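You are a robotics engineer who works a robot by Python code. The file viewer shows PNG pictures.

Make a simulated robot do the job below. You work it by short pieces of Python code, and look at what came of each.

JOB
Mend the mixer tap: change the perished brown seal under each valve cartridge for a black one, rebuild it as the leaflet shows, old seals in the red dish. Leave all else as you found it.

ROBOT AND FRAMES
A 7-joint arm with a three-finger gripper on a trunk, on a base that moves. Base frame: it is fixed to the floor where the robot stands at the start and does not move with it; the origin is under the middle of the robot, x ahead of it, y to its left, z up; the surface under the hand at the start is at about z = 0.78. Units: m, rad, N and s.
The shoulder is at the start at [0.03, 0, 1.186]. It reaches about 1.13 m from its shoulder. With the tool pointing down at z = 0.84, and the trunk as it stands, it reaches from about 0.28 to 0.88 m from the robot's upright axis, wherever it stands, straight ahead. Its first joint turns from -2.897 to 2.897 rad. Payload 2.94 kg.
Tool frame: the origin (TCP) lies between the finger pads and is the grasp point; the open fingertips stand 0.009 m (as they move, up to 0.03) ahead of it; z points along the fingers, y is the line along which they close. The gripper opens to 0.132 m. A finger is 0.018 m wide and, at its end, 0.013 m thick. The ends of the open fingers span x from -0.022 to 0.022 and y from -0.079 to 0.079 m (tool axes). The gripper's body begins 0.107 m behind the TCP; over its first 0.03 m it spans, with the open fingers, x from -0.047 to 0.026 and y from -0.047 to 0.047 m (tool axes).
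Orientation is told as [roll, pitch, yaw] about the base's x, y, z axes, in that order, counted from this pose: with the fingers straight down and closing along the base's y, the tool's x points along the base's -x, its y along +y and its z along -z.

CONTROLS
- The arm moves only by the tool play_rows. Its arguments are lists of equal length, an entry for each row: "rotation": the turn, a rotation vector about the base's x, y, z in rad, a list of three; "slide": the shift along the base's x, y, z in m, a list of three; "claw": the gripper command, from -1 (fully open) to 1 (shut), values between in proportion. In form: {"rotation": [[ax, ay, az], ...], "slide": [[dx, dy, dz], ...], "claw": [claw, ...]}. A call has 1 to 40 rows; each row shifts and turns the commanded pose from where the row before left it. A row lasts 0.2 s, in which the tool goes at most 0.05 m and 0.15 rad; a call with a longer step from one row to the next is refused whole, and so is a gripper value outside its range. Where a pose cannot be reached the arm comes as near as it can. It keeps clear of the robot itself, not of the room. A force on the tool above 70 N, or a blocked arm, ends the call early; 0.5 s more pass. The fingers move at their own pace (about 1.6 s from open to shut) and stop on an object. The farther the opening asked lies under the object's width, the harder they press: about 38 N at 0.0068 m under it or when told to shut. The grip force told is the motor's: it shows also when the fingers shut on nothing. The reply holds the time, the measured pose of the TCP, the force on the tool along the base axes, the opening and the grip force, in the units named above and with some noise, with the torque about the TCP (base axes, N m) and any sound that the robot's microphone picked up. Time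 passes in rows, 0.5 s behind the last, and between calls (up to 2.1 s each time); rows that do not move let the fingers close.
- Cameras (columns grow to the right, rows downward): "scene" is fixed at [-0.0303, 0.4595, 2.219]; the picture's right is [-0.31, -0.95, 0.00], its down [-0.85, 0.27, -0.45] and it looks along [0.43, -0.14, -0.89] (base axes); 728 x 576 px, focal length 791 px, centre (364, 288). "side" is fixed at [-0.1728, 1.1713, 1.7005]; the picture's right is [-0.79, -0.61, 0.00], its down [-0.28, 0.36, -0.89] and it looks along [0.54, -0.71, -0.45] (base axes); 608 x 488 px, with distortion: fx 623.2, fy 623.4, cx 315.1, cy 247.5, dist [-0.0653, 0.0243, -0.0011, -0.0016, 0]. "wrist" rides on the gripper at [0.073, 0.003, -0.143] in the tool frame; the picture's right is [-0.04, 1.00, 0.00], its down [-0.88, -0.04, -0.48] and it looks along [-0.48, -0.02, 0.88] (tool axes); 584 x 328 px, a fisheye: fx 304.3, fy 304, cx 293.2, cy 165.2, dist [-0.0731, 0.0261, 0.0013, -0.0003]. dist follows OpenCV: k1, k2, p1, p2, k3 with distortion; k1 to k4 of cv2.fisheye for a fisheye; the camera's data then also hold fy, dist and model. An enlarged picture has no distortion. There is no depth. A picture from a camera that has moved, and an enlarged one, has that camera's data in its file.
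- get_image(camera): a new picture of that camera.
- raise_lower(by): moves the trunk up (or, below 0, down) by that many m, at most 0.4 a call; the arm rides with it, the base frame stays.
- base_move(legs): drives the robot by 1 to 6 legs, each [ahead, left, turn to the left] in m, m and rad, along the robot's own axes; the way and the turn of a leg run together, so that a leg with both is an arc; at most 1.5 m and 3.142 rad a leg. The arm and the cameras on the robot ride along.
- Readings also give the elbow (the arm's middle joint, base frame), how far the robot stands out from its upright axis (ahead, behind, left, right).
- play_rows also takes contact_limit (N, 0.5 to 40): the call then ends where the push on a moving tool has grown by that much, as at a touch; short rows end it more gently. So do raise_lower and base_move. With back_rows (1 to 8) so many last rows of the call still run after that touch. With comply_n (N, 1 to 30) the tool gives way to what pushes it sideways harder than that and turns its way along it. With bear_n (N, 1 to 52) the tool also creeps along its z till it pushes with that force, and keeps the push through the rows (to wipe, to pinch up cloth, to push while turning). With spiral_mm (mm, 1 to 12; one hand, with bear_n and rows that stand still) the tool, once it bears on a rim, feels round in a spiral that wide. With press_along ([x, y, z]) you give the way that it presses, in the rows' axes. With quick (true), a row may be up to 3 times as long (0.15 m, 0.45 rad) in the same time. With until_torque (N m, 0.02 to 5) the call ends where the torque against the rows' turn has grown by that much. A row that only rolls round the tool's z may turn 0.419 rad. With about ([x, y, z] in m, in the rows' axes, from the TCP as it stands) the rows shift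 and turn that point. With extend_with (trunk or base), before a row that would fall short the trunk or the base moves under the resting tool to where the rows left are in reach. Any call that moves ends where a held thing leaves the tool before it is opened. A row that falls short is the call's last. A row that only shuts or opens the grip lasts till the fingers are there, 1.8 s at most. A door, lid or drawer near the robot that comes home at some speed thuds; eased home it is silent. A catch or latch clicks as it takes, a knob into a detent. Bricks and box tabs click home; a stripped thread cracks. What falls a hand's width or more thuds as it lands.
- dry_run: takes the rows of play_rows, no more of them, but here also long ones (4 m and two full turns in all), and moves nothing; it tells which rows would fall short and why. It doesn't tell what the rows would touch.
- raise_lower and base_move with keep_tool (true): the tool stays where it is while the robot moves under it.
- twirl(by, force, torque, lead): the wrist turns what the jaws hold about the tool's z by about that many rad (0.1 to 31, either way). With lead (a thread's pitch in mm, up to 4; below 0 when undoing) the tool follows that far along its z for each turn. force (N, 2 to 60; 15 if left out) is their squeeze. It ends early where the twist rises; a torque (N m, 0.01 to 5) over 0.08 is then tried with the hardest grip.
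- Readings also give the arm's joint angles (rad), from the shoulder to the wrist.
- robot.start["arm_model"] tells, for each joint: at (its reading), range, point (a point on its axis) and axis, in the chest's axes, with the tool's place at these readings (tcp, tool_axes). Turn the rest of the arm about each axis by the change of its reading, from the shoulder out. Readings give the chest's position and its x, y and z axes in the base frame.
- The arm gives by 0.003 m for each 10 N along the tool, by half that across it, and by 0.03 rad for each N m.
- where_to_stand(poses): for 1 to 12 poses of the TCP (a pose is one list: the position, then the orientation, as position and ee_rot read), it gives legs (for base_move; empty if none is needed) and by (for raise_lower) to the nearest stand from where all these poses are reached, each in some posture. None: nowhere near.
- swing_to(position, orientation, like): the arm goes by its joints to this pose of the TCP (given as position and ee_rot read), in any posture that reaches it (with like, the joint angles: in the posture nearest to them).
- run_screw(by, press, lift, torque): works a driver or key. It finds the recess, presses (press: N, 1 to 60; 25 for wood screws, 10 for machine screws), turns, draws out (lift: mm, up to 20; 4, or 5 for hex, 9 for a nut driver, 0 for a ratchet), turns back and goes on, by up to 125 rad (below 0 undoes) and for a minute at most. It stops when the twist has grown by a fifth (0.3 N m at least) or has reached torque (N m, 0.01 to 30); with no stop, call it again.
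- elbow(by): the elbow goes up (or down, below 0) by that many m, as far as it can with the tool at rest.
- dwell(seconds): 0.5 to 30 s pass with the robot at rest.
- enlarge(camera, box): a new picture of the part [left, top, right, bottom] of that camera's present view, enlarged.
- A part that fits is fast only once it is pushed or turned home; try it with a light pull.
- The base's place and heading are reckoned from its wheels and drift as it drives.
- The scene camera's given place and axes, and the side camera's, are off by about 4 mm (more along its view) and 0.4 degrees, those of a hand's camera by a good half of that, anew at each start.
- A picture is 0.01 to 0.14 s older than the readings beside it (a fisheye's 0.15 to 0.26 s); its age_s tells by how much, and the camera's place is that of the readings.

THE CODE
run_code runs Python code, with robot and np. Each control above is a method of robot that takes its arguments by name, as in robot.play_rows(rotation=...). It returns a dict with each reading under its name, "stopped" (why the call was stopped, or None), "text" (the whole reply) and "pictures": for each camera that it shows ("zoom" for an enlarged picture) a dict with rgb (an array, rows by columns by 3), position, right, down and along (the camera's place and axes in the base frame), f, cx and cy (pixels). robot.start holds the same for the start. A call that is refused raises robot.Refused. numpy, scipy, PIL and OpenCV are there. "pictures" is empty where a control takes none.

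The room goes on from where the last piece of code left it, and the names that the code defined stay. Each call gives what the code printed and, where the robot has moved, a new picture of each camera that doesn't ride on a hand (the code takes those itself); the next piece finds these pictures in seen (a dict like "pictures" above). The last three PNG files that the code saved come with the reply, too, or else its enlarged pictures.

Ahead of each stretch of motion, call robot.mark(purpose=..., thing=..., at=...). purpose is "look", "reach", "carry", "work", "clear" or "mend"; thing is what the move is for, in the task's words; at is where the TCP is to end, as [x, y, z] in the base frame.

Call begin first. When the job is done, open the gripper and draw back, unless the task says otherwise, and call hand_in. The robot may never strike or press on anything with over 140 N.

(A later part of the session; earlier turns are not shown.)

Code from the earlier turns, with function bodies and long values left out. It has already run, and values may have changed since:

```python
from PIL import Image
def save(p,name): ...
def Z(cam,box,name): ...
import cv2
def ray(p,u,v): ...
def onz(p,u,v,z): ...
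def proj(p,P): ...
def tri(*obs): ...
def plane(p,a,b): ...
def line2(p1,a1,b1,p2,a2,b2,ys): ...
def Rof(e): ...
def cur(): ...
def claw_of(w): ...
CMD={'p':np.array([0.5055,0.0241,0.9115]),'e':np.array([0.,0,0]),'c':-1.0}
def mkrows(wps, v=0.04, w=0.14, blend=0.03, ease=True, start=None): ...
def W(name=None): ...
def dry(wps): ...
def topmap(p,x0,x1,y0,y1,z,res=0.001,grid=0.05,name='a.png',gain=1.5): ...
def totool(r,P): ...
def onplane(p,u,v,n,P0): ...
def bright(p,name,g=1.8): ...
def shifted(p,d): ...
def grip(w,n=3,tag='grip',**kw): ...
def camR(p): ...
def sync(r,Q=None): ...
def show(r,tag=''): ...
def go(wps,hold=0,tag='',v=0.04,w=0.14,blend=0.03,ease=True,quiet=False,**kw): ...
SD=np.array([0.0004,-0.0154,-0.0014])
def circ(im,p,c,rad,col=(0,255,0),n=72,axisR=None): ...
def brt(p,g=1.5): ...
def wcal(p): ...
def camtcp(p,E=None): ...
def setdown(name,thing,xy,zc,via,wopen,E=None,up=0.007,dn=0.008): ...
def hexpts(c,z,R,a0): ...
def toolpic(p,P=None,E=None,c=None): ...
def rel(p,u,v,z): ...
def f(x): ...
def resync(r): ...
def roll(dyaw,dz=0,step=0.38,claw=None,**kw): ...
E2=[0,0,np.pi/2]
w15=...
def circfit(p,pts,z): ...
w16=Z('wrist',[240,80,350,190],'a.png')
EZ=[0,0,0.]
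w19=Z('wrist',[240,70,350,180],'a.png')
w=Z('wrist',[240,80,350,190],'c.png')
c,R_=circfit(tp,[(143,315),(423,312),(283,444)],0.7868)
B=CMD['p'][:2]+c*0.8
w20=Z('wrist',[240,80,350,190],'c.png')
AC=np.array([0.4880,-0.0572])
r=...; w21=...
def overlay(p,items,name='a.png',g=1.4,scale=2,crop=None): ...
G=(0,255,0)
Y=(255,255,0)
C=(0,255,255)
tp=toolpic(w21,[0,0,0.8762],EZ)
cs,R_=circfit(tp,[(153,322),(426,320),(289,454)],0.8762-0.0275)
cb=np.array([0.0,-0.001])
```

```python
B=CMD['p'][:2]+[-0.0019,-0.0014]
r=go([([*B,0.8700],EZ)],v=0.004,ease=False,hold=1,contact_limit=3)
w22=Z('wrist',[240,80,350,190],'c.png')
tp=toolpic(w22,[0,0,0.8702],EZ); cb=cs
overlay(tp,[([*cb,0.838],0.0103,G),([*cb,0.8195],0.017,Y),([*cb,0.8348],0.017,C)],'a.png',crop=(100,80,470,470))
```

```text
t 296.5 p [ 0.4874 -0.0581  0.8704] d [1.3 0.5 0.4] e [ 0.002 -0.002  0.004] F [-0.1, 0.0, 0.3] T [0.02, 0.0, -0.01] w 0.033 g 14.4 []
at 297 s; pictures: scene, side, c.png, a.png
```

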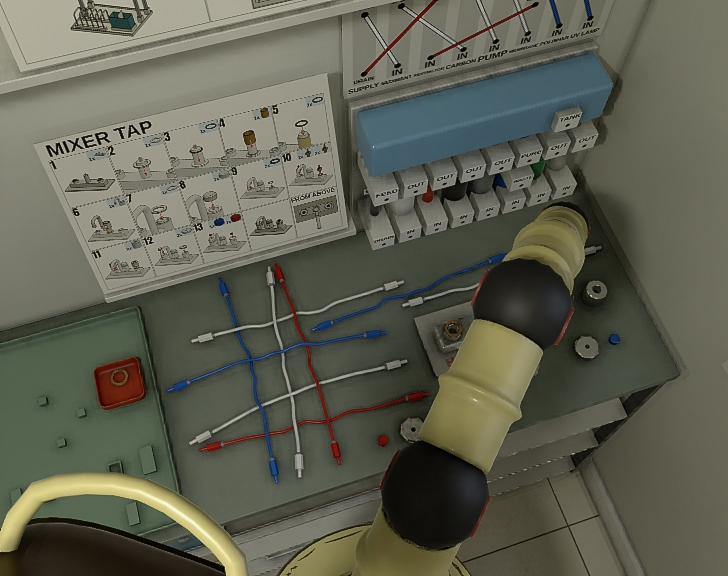

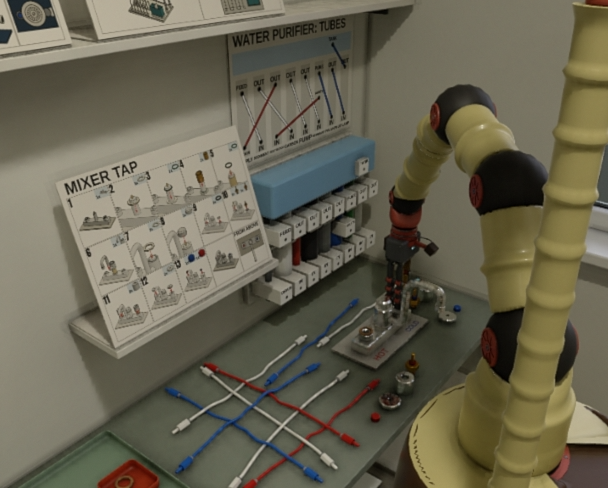

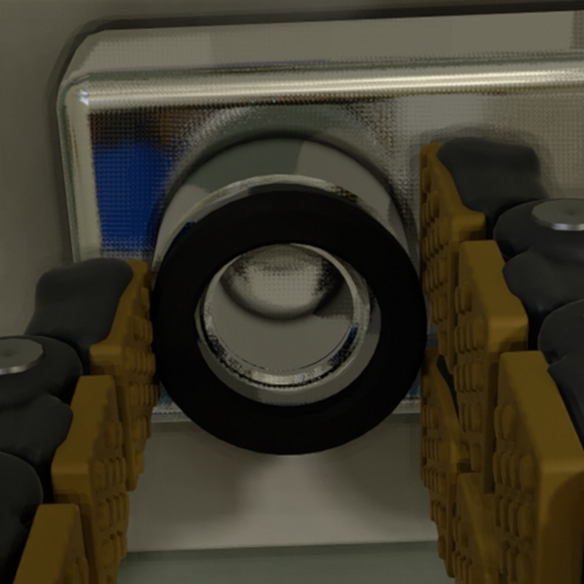

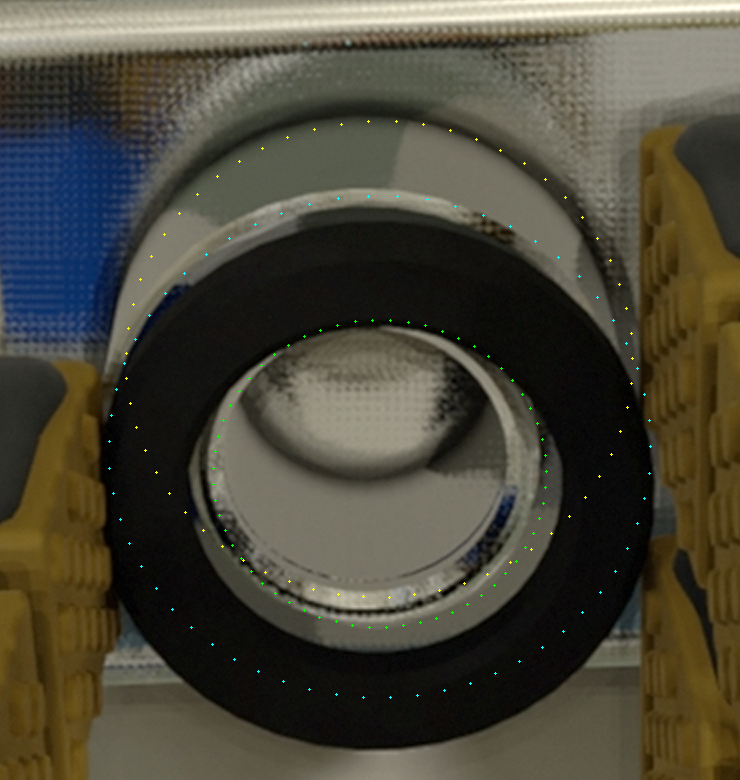

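```python
B=CMD['p'][:2]+[-0.0004,-0.0004]
r=go([([*B,0.8690],EZ),([*B,0.861],EZ)],v=0.0015,ease=False,blend=0,contact_limit=4)
w23=Z('wrist',[240,80,350,190],'c.png'); bright(w23,'c.png',1.6); d=Z('side',[378,280,422,324],'b.png'); bright(d,'b.png',1.5)
```

```text
t 298.2 p [ 0.4866 -0.0592  0.8664] d [ 0.9 -0.2  0. ] e [ 0.003 -0.002  0.004] F [0.2, 1.8, 0.6] T [0.03, -0.03, 0.04] w 0.033 g 14.7 [] STOP stopped in row 6: the force on the tool changed by as much as was asked; the commanded pose now lies on the row's line, as far along as the tool got
at 298 s; pictures: scene, side, c.png, b.png
```

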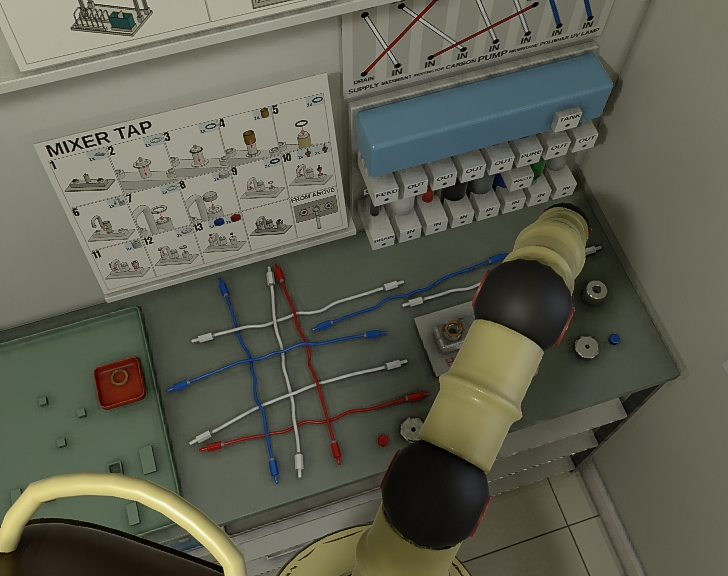

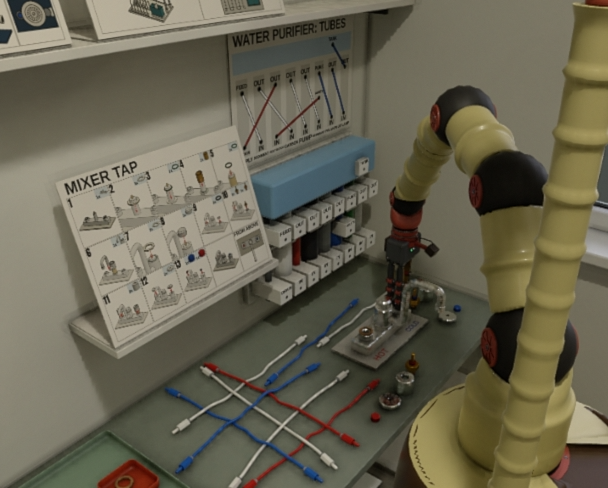

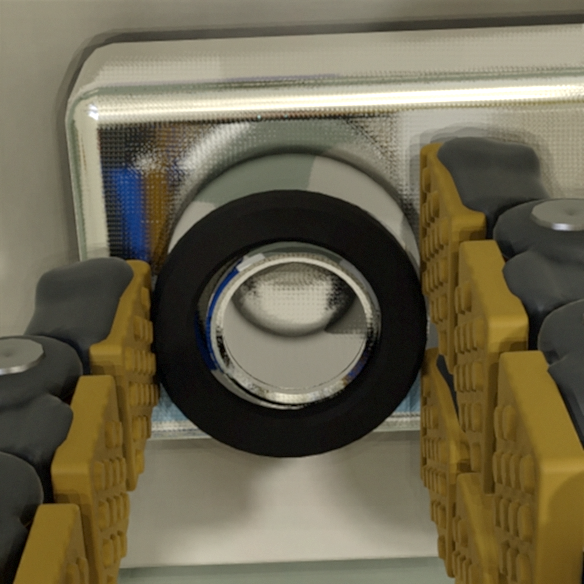

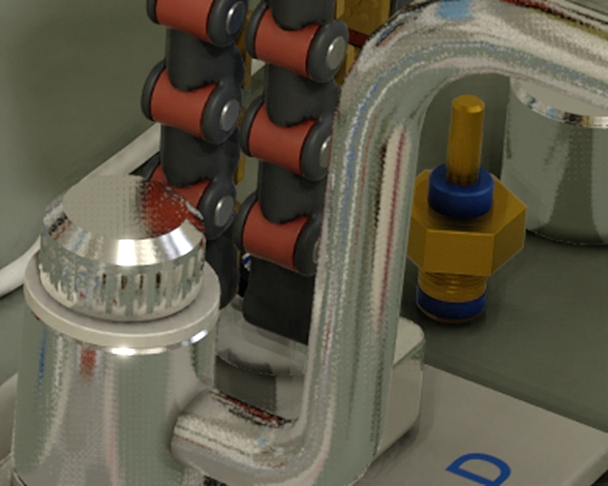

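```python
r=go([(CMD['p']+[0.0003,0.0005,0],EZ)],ease=False)
robot.mark(purpose='clear',thing='black seal',at=[*CMD['p'][:2],0.93])
r=grip(0.043,n=1)
w=Z('wrist',[240,80,350,190],'c.png'); bright(w,'c.png',1.6)
ACz=CMD['p'][:2].copy()
AH=np.array([0.4866,0.0940])
robot.mark(purpose='reach',thing='brown seal, hot side',at=[*AH,0.866])
r=go([([*ACz,0.955],EZ),([*AH,0.955],EZ,claw_of(0.045)),([*AH,0.877],EZ)],blend=0.025,hold=1)
w24=Z('wrist',[240,80,350,190],'a.png'); bright(w24,'a.png',1.4); d=Z('side',[378,280,422,324],'b.png'); bright(d,'b.png',1.5)
```

```text
t 298.8 p [ 0.4862 -0.059   0.8666] d [ 0.2 -0.5  0.2] e [ 0.002 -0.003  0.002] F [1.7, 0.3, 0.2] T [-0.03, -0.02, -0.02] w 0.033 g 14.2 [] 
grip t 299.5 p [ 0.4844 -0.0587  0.8659] d [-1.6 -0.2 -0.5] e [ 0.002 -0.002  0.002] F [0.0, 0.0, 0.4] T [0.0, -0.01, -0.01] w 0.0434 g 0.1 ['mean force: [0.35, -0.22, 0.12]'] 
 t 301.8 p [0.4867 0.0937 0.8785] d [ 0.1 -0.3  1.5] e [0.001 0.003 0.001] F [0.9, 0.6, -0.7] T [0.0, 0.0, 0.01] w 0.0451 g 0.1 []
at 302 s; pictures: scene, side, c.png, a.png, b.png
```

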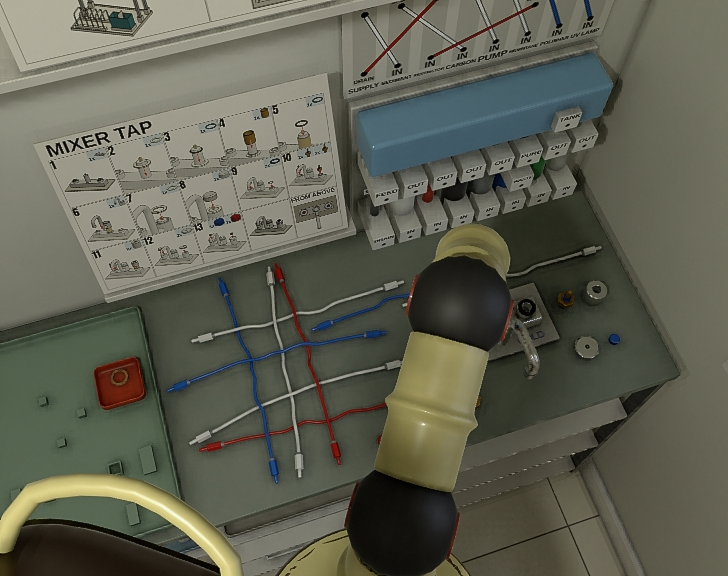

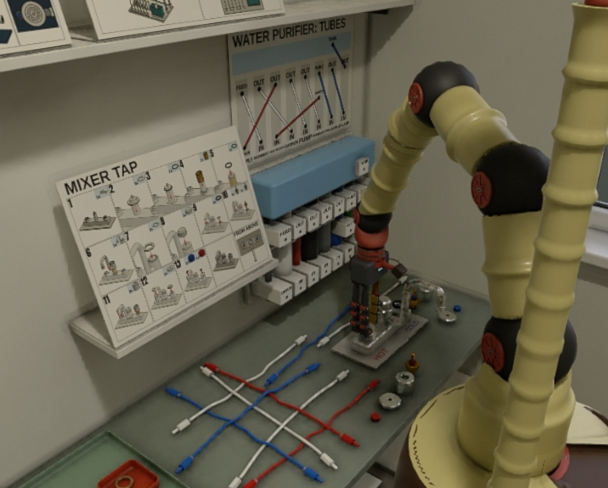

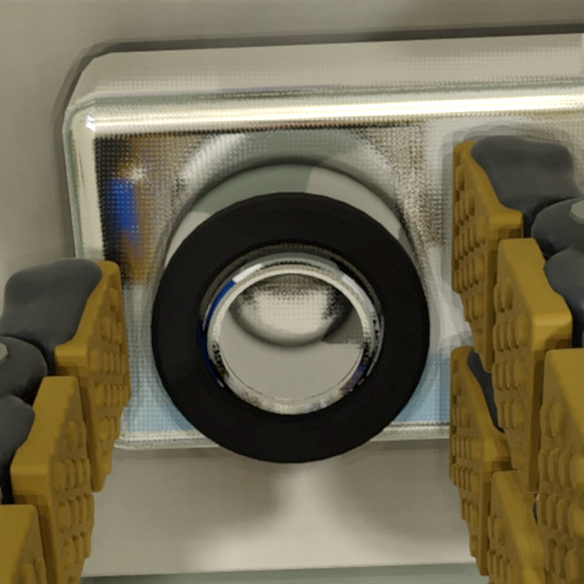

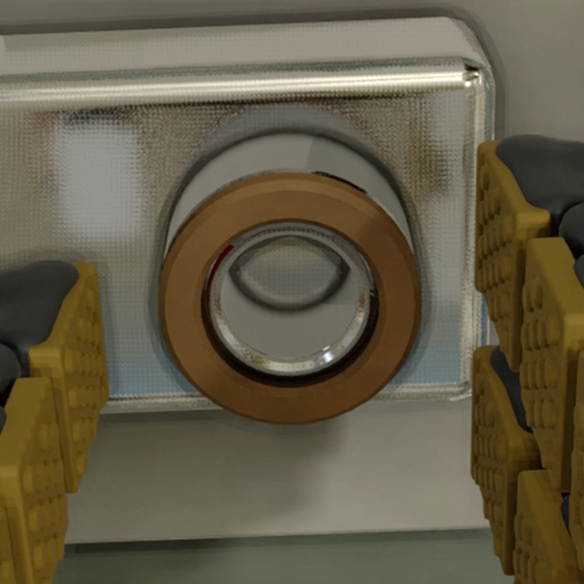

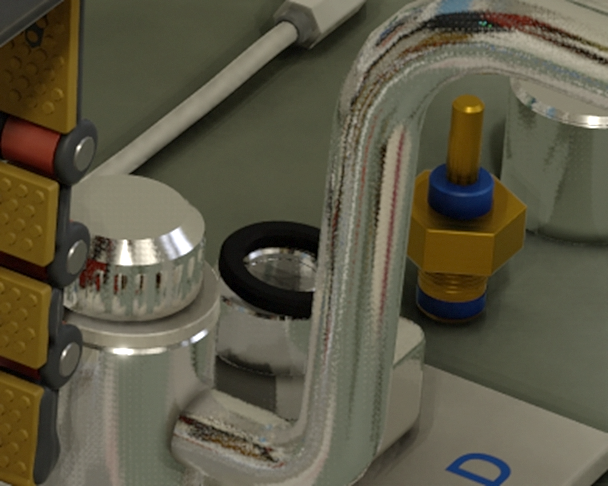

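```python
dz=Z('side',[386,296,408,314],'a.png'); pp=shifted(dz,SD)
A=[0.4880,-0.0570]
overlay(pp,[([*A,0.8355],0.017,G),([*A,0.839],0.017,Y),([*A,0.8195],0.017,C)],'a.png',g=2.0,scale=1)
sz=Z('scene',[510,292,545,322],'b.png'); bright(sz,'b.png',2.0)
wz=Z('wrist',[60,90,180,190],'c.png'); bright(wz,'c.png',1.8)
```

```text
at 302 s; pictures: a.png, b.png, c.png
```

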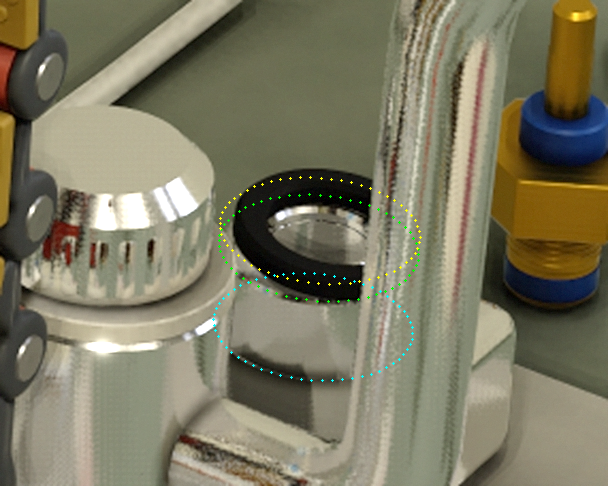

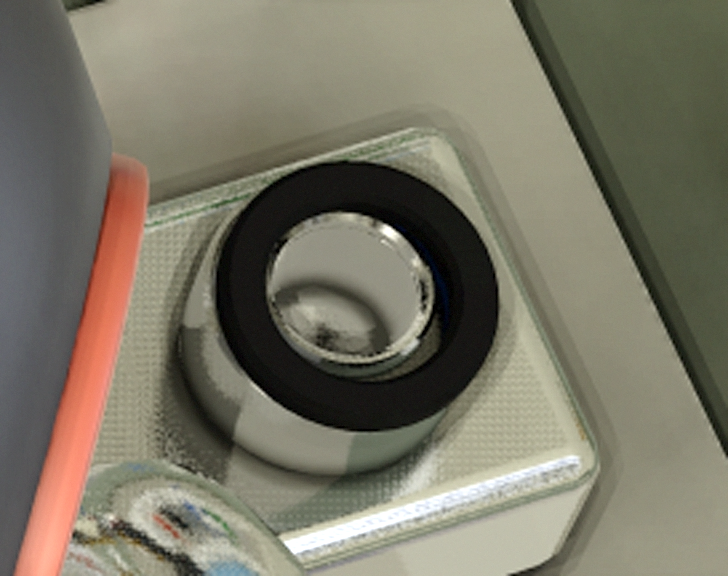

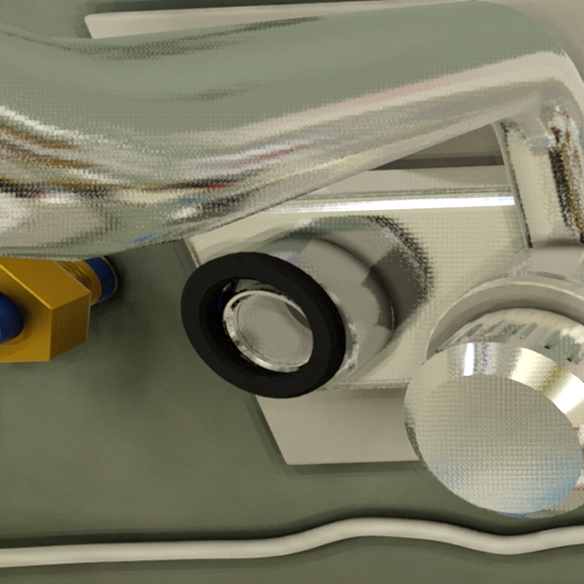

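```python
def blackmask(p,thr):
    g=cv2.GaussianBlur(p['rgb'].astype('f4').max(2),(0,0),1.2); m=(g<thr).astype('u1')
    n,l,st,_=cv2.connectedComponentsWithStats(m); return l,st
for nm,p in (('scene',sz),('wrist',wz),('side',dz)):
    print(nm,p['rgb'].shape)
out=[]
for p,seed,thr in ((sz,(350,185),32),(wz,(260,265),32),(dz,(310,182),32)):
    l,st=blackmask(p,thr); m=(l==l[seed[1],seed[0]]).astype('u1'); print(p['rgb'][seed[1],seed[0]],m.sum())
    cs_,_=cv2.findContours(m,cv2.RETR_CCOMP,cv2.CHAIN_APPROX_NONE); im=brt(p,2.0); cv2.drawContours(im,cs_,-1,(0,255,0),1); out.append((p,cs_,im))
Image.fromarray(out[0][2][120:480,150:550]).resize((1000,900)).save('a.png')
Image.fromarray(out[1][2][200:430,160:420]).resize((1040,920)).save('b.png')
Image.fromarray(out[2][2][150:390,200:420]).resize((880,960)).save('c.png')
```

```text
scene (576, 728, 3)
wrist (584, 584, 3)
side (486, 608, 3)
[7 7 6] 42425
[9 9 7] 20495
[5 5 3] 11180
at 302 s; pictures: a.png, b.png, c.png
```

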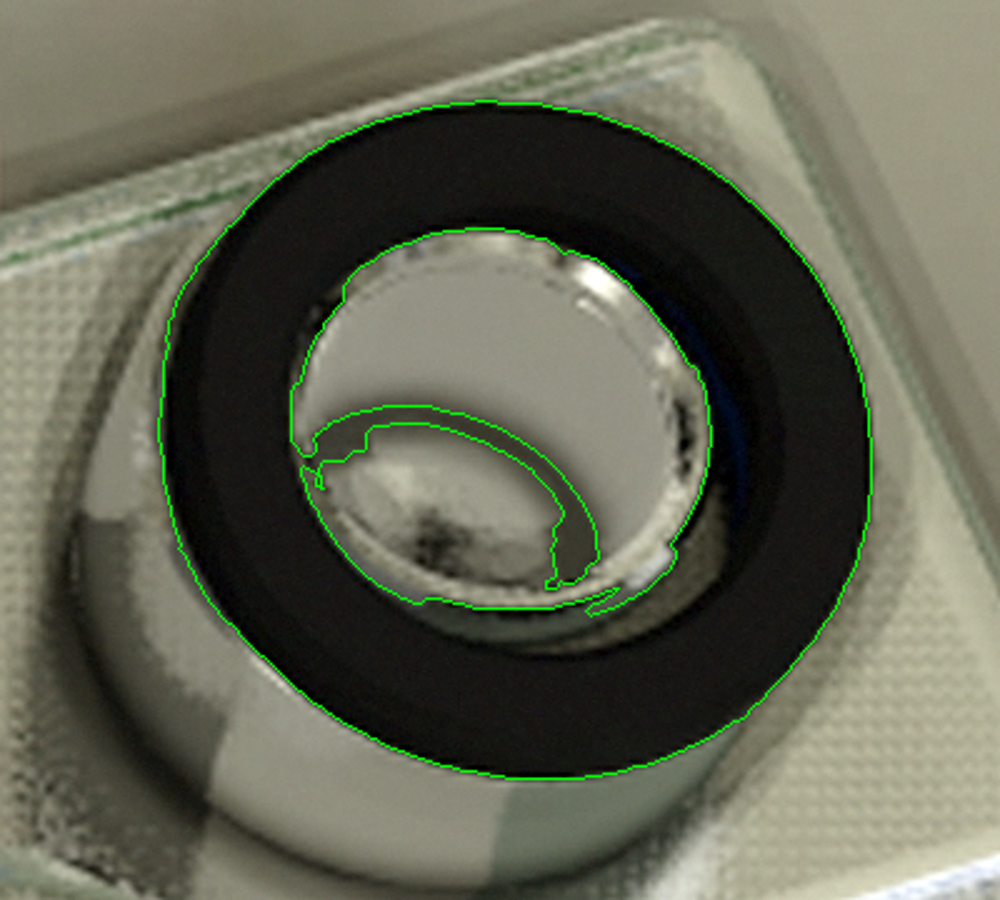

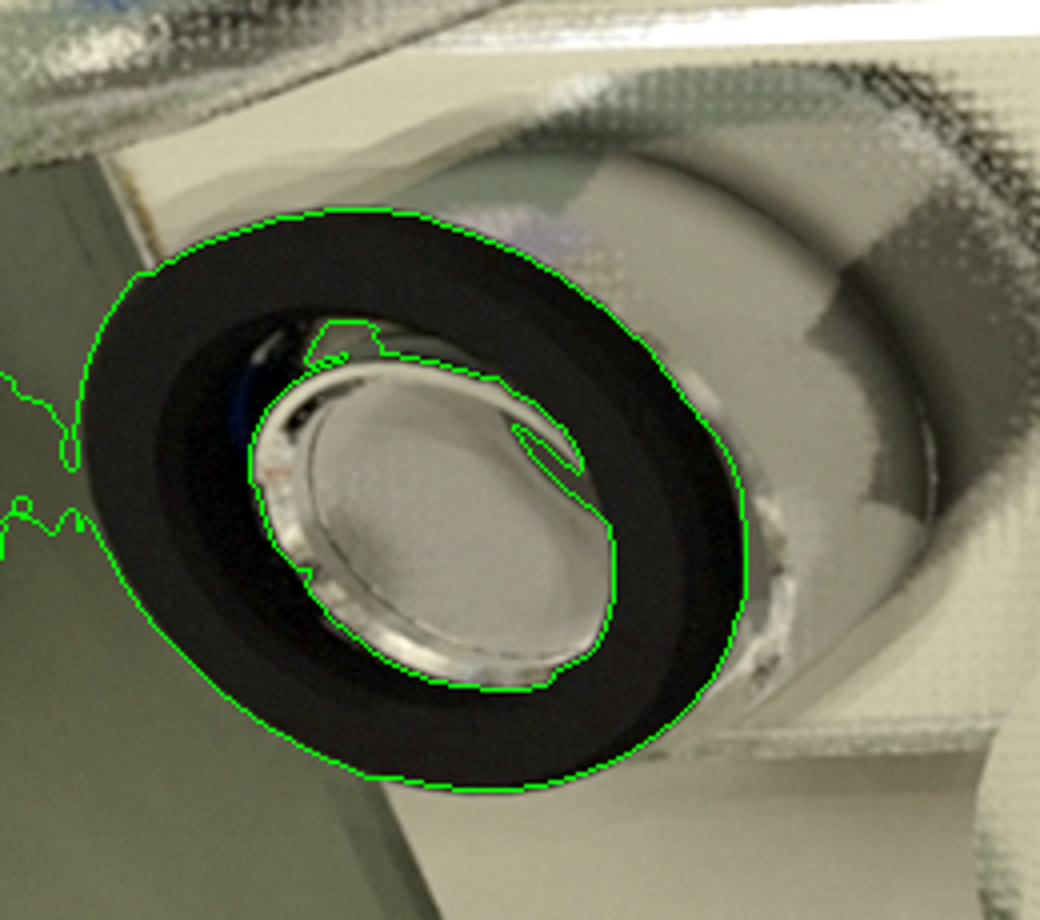

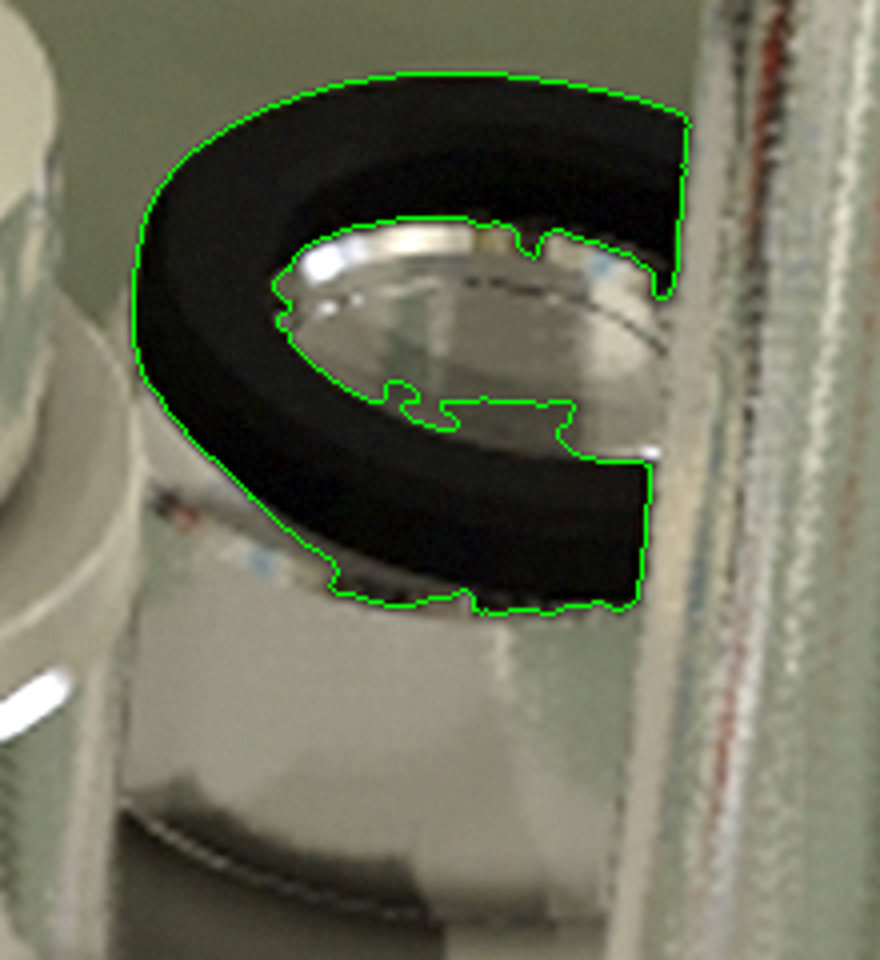

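```python
tp=toolpic(w24,[0,0,0.8778],EZ); c,R_=circfit(tp,[(159,303),(421,300),(290,424)],0.8385); print(c,R_)
AH=CMD['p'][:2]+c*0.7
r=go([([*AH,0.8660],EZ,claw_of(0.041))],v=0.008)
r=grip(0.0302,n=2)
w25=Z('wrist',[240,80,350,190],'a.png'); bright(w25,'a.png',1.4); print('hot seat reading',r['position'])
robot.mark(purpose='carry',thing='brown seal, hot side',at=[0.572,0.7255,0.818])
p0=CMD['p'].copy()
r=go([(p0+[0,0,0.012],None)],v=0.004,ease=False,contact_limit=8)
if r['finger_force']>5 and not r['stopped']:
    r=go([([p0[0],p0[1],0.915],EZ),([0.49,0.66,0.90],EZ),([0.53,0.73,0.87],EZ),([0.569,0.7255,0.858],[0,-0.03,0]),([0.569,0.7255,0.840],[0,-0.03,0])],blend=0.03,v=0.045)
w=Z('wrist',[200,60,390,250],'b.png')
```

```text
[0.002  0.0002] 0.016798089556482206
 t 302.6 p [0.4886 0.0947 0.8686] d [0.6 0.6 2.6] e [ 0.002 -0.003  0.002] F [-0.2, -0.3, -0.1] T [-0.02, -0.02, -0.01] w 0.0411 g 0.1 [] 
grip t 304.4 p [0.4891 0.0947 0.8678] d [1.1 0.6 1.8] e [ 0.004 -0.001  0.002] F [0.2, 0.7, 0.2] T [-0.04, 0.01, 0.02] w 0.0327 g 10.7 ['mean force: [0.1, -0.03, 0.03]'] 
hot seat reading [0.4891, 0.0947, 0.8678]
 t 305.7 p [0.4882 0.0954 0.881 ] d [0.2 1.3 3. ] e [ 0.002 -0.003  0.002] F [0.5, -0.4, -0.1] T [0.0, -0.01, 0.0] w 0.0327 g 10.6 [] 
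 t 310.4 p [0.5686 0.7272 0.8393] d [-0.4  1.7 -0.7] e [-0.003 -0.029  0.002] F [-0.1, 0.8, -0.7] T [0.02, 0.01, 0.0] w 0.0327 g 10.4 []
at 310 s; pictures: scene, side, a.png, b.png
```

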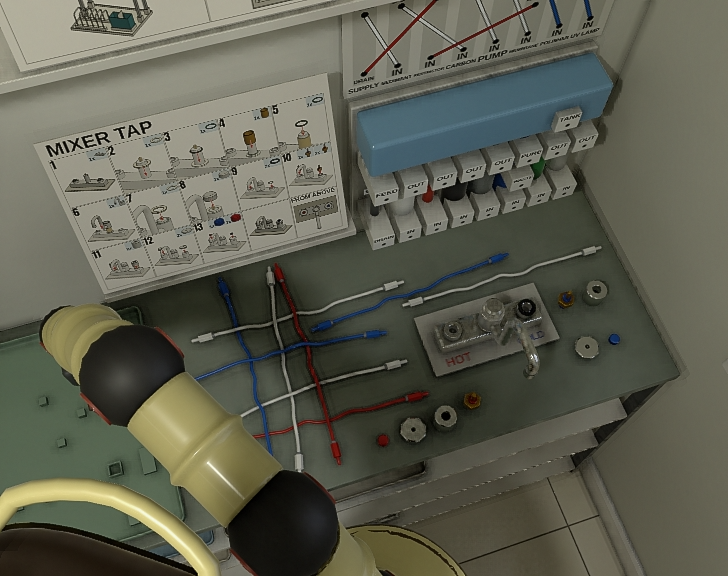

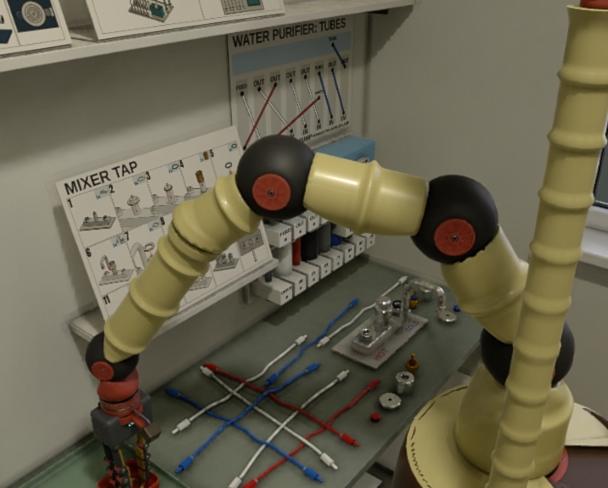

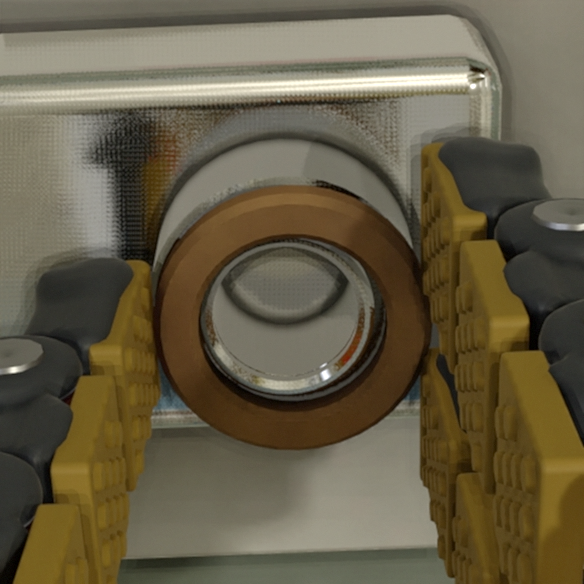

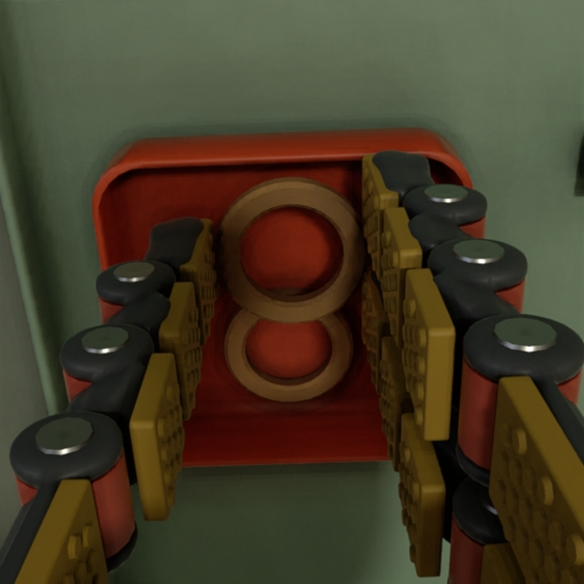

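```python
tp=toolpic(w,[0.569,0.7265,0.8395],CMD['e'])
print('rim inner near',onz(tp,280,161,0.805),'outer',onz(tp,280,153,0.805),'left',onz(tp,101,205,0.805),'right',onz(tp,468,195,0.805))
print('first',circfit(tp,[(225,350),(353,345),(289,402)],0.7905))
print('held',circfit(tp,[(220,252),(365,248),(292,323)],0.8395-0.0295))
print('finger corner',onz(tp,364,157,0.8395-0.0297))
```

```text
rim inner near [0.5503 0.7254 0.805 ] outer [0.5485 0.7255 0.805 ] left [0.5587 0.6854 0.805 ] right [0.5598 0.7662 0.805 ]
first (array([0.6067, 0.725 ]), np.float64(0.01680884952918352))
held (array([0.5715, 0.7272]), np.float64(0.016174497987739005))
finger corner [0.5486 0.743  0.8098]
at 310 s; pictures: none, as the robot has not moved
```

```python
ED=[0,-0.02,-0.28]
r=go([([0.5712,0.7232,0.838],ED),([0.5712,0.7232,0.824],ED)],v=0.006,blend=0.003,ease=False,contact_limit=3)
if not r['stopped']: r=go([([0.5712,0.7232,0.812],ED)],v=0.0025,ease=False,contact_limit=2.5)
w=Z('wrist',[200,60,390,250],'b.png')
if CMD['p'][2]<0.823:
    robot.mark(purpose='clear',thing='brown seal, hot side',at=[0.571,0.7232,0.86])
    r=grip(0.038,n=1)
    robot.mark(purpose='reach',thing='black seal',at=[0.534,1.06,0.815])
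    r=go([([0.5705,0.7232,0.872],ED),([0.534,1.06,0.875],EZ,claw_of(0.044)),([0.534,1.06,0.84],EZ)],blend=0.02,hold=1)
    w26=Z('wrist',[240,70,400,190],'a.png'); bright(w26,'a.png',1.6)
    Z('scene',[85,345,160,420],'c.png')
```

```text
t 311.9 p [0.57   0.7238 0.8253] d [-1.2  0.6  1.3] e [-0.002 -0.022 -0.274] F [-0.4, -0.4, -0.2] T [0.01, 0.0, 0.02] w 0.0327 g 11.0 [] 
 t 313.0 p [0.5722 0.7237 0.8228] d [1.  0.5 0. ] e [-0.002 -0.022 -0.274] F [-0.8, -0.9, -0.3] T [-0.01, -0.02, -0.01] w 0.0327 g 11.1 [] STOP stopped in row 3: the force on the tool changed by as much as was asked; the commanded pose now lies on the row's line, as far along as the tool got
grip t 313.8 p [0.5713 0.7231 0.8217] d [ 0.1 -0.1 -1.1] e [-0.003 -0.022 -0.274] F [-0.9, -0.1, 0.4] T [-0.01, 0.01, -0.03] w 0.0381 g 0.0 ['mean force: [-0.02, -0.46, -0.15]'] 
 t 317.4 p [0.5341 1.0607 0.8399] d [ 0.1  0.7 -0.1] e [0.003 0.    0.004] F [0.5, -0.3, 0.1] T [0.04, -0.01, 0.0] w 0.0427 g 0.0 []
at 317 s; pictures: scene, side, b.png, a.png, c.png
```

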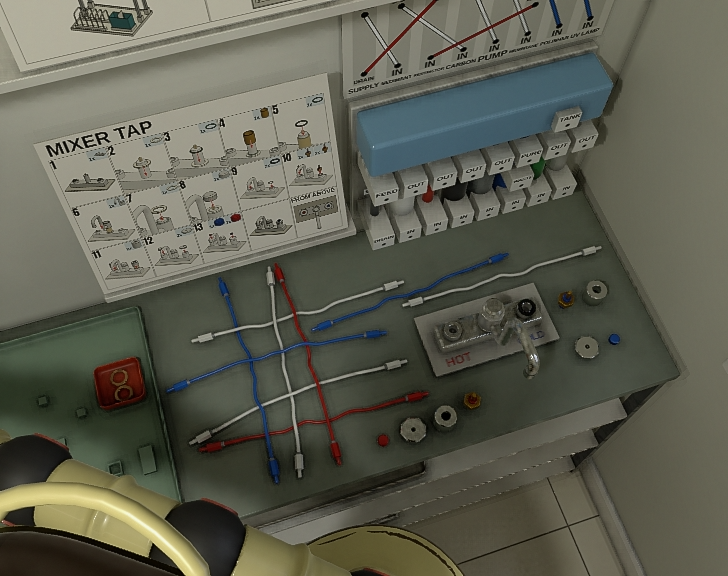

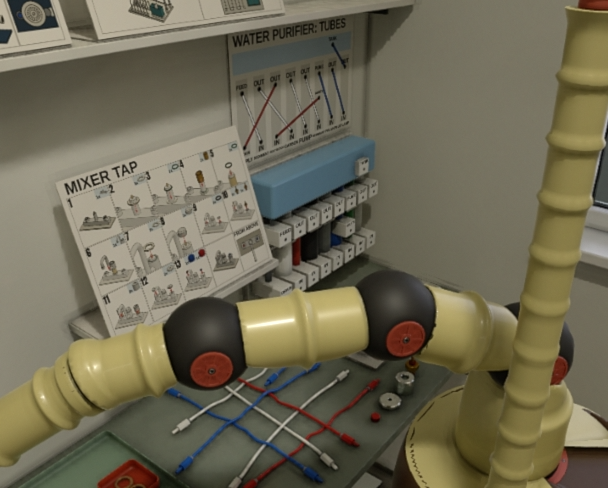

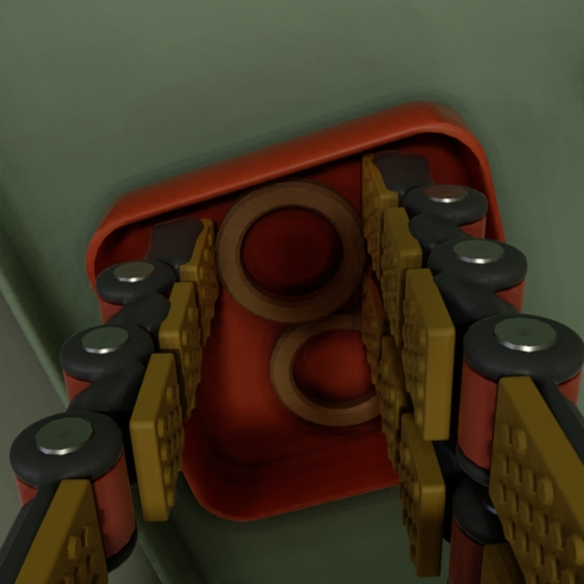

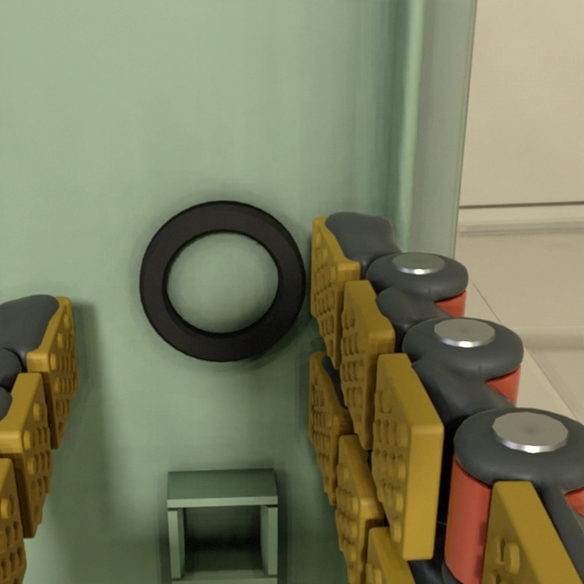

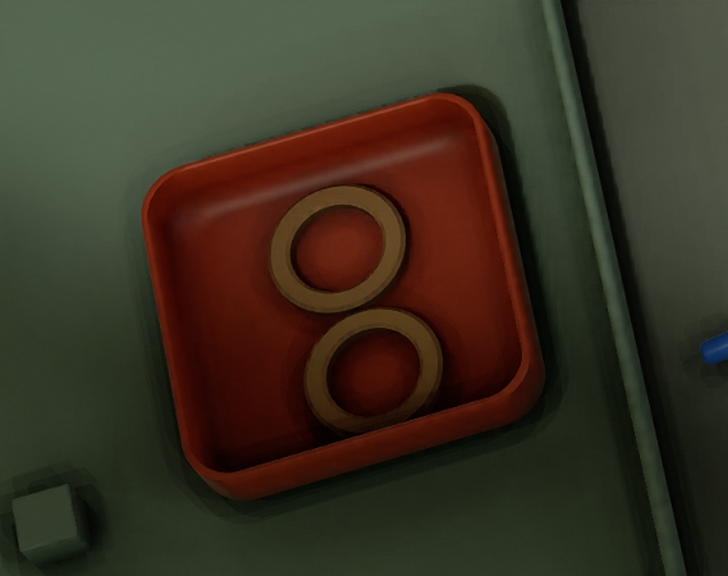

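```python
tp=toolpic(w26,[0,0,0.84],CMD['e'])
c,R_=circfit(tp,[(140,283),(306,280),(222,361)],0.7868); print(c,R_)
print('rim top',onz(tp,408,100,0.797),onz(tp,422,100,0.797),'rim base',onz(tp,372,100,0.784),'socket',onz(tp,222,502,0.80))
Z('wrist',[300,40,400,140],'a.png');
```

```text
[-0.0009  0.0063] 0.016896173411135737
rim top [-0.0381  0.0398  0.797 ] [-0.038   0.0423  0.797 ] rim base [-0.0358  0.0355  0.784 ] socket [0.0428 0.0045 0.8   ]
at 317 s; pictures: a.png
```

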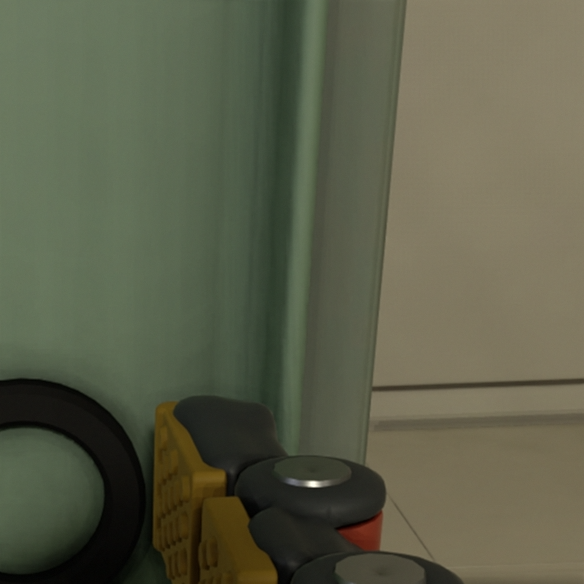

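```python
B=CMD['p'][:2]+c
r=go([([*B,0.836],[0,0,1.3]),([*B,0.826],E2,claw_of(0.041))],v=0.01,blend=0.003,hold=1)
w27=Z('wrist',[240,80,350,190],'a.png'); bright(w27,'a.png',1.6)
```

```text
t 320.8 p [0.5337 1.0661 0.8254] d [ 0.6 -0.2 -0.6] e [ 0.005 -0.001  1.572] F [-0.3, -0.8, -0.9] T [-0.02, 0.0, 0.0] w 0.0412 g 0.1 []
at 321 s; pictures: scene, side, a.png
```

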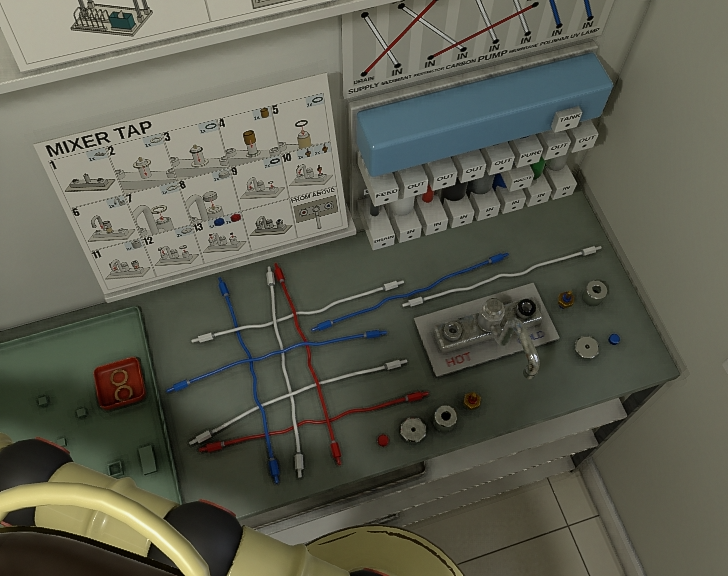

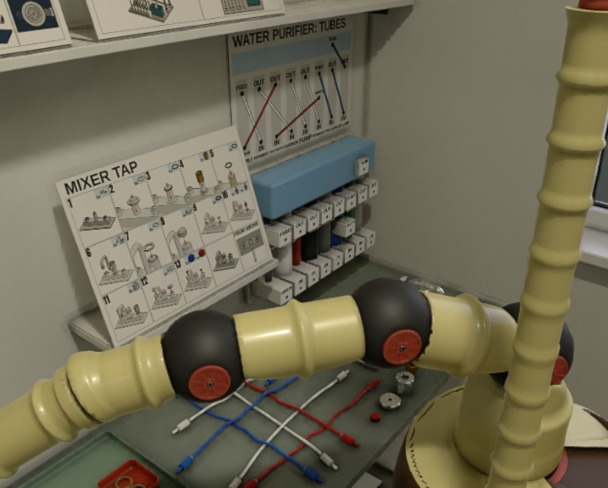

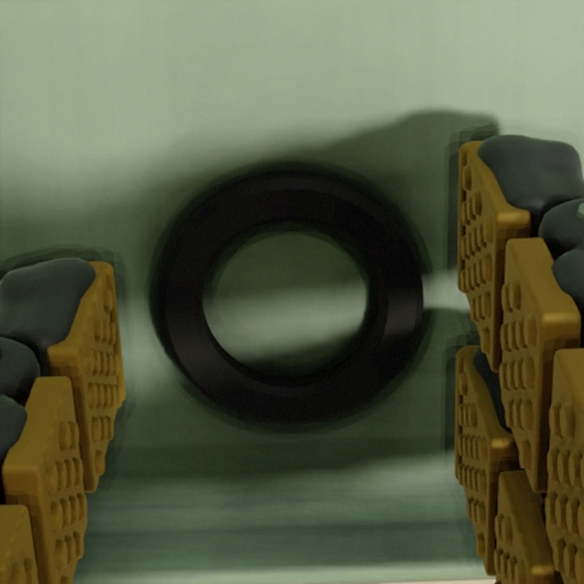

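```python
tp=toolpic(w27,[0,0,0.8256],CMD['e'])
c,R_=circfit(tp,[(158,300),(424,297),(291,424)],0.7868); print(c,R_)
B=CMD['p'][:2]+c*0.7
r=go([([*B,0.820],E2),([*B,0.808],E2)],v=0.002,blend=0,ease=False,contact_limit=2.5)
ok=bool(r['stopped']) and CMD['p'][2]<0.817
if ok:
    r=go([(CMD['p']+[0,0,0.0004],E2,claw_of(0.037))],ease=False)
    r=grip(0.0298,n=2); ztray=r['position'][2]
w28=Z('wrist',[240,80,350,190],'c.png'); bright(w28,'c.png',1.8)
AH=np.array([0.4880,0.0942])
if ok and r['finger_force']>6:
    robot.mark(purpose='carry',thing='black seal',at=[*AH,0.866])
    r=go([([*B,0.885],E2),([0.49,0.80,0.90],E2),([*AH,0.935],E2),([*AH,0.875],E2)],blend=0.04,v=0.045,hold=2)
    w29=Z('wrist',[240,80,350,190],'a.png'); bright(w29,'a.png',1.4); d=Z('side',[352,316,380,346],'b.png'); bright(d,'b.png',1.8)
```

```text
[-0.0003  0.0016] 0.016999234325736117
 t 323.0 p [0.5336 1.0677 0.8144] d [0.7 0.3 0. ] e [ 0.003 -0.001  1.572] F [-0.6, -0.6, 1.1] T [-0.03, -0.05, -0.03] w 0.0412 g 0.0 [] STOP stopped in row 8: the force on the tool changed by as much as was asked; the commanded pose now lies on the row's line, as far along as the tool got
 t 324.3 p [0.5319 1.0652 0.8161] d [-1.  -2.2  1.3] e [0.005 0.001 1.572] F [0.4, 0.0, 0.2] T [-0.01, -0.02, 0.02] w 0.0373 g 0.0 [] 
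grip t 325.2 p [0.5331 1.0681 0.8153] d [0.2 0.7 0.5] e [ 0.001 -0.001  1.573] F [-0.2, 0.3, 0.1] T [-0.01, 0.02, 0.0] w 0.0328 g 13.0 ['mean force: [-0.34, -0.17, 0.24]'] 
 t 331.6 p [0.4884 0.0959 0.875 ] d [0.4 1.7 0. ] e [ 0.003 -0.002  1.573] F [0.0, 0.6, -0.1] T [0.03, -0.03, -0.01] w 0.0328 g 13.0 ['mean force: [-0.02, 0.09, -0.07]']
at 332 s; pictures: scene, side, c.png, a.png, b.png
```

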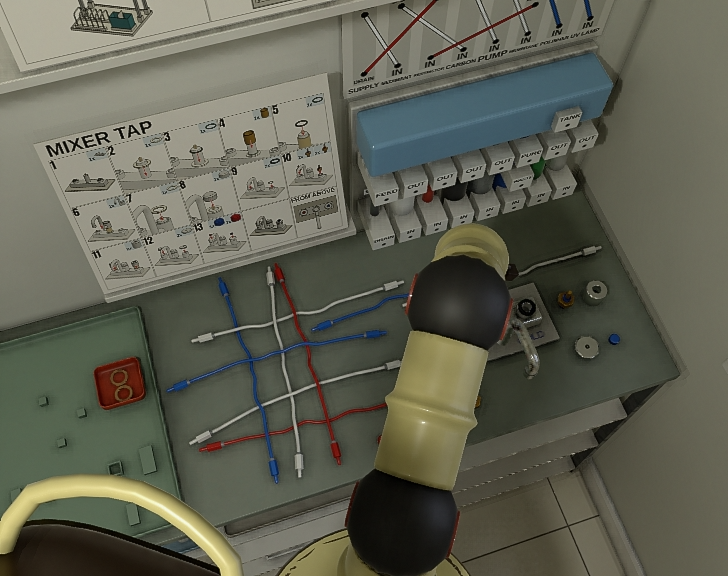

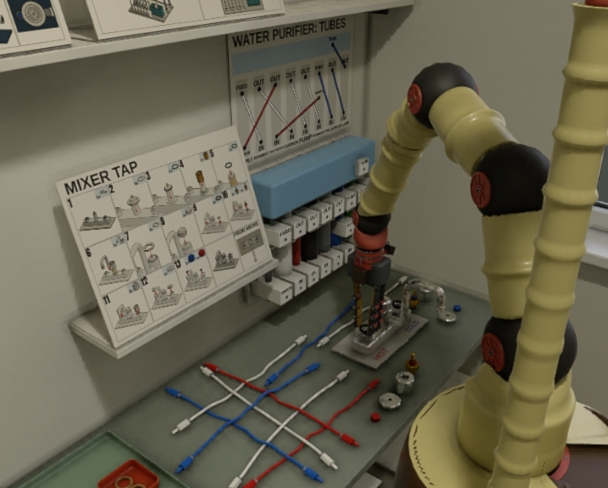

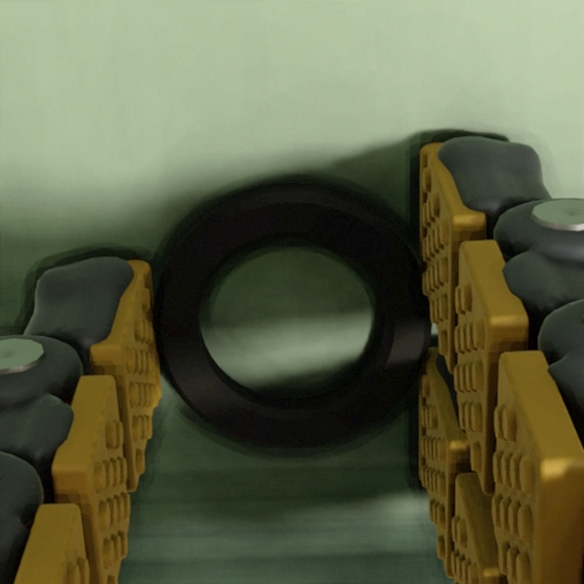

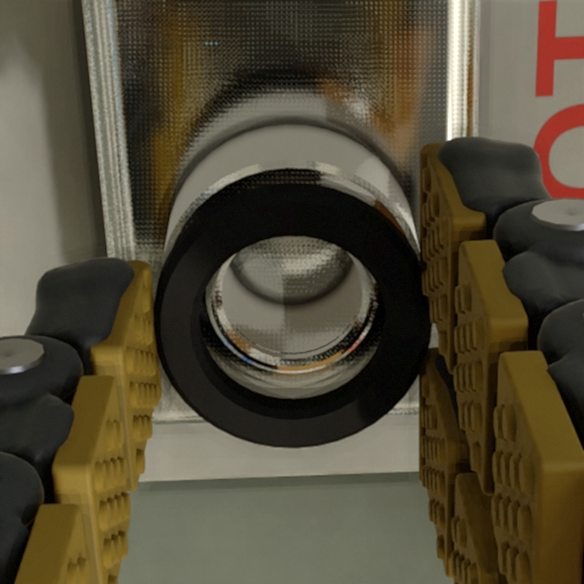

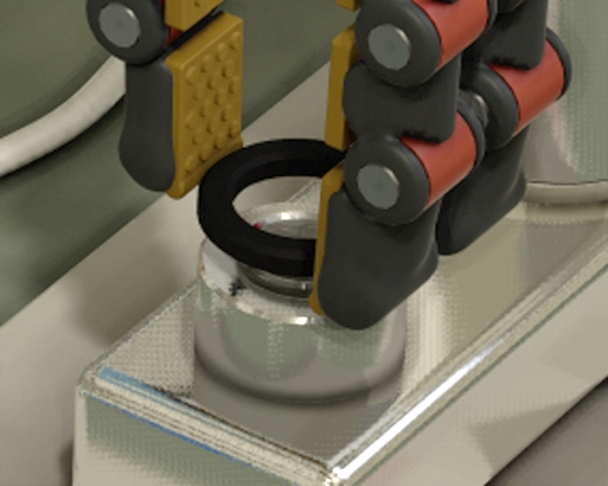

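```python
tp=toolpic(w29,[0,0,0.875],E2)
cs2,R_=circfit(tp,[(155,317),(432,314),(293,447)],0.875-0.0282); print('seal',cs2,R_)
overlay(tp,[([*cs2,0.838],0.0103,G),([*cs2,0.8195],0.017,Y),([*cs2,0.8348],0.017,C),([*cs2,0.875-0.0282],0.0168,(255,0,0))],'a.png',crop=(100,80,470,470))
pp=shifted(d,SD); A=[0.488,0.0930]
overlay(pp,[([*A,0.8348],0.017,C),([*A,0.8195],0.017,Y),([*A,0.875-0.0282],0.0168,(255,0,0)),([*A,0.875-0.0312],0.0168,G)],'b.png',g=1.8,scale=3,crop=(150,110,440,420))
```

```text
seal [-0.0007 -0.0004] 0.016784355630134636
at 332 s; pictures: a.png, b.png
```

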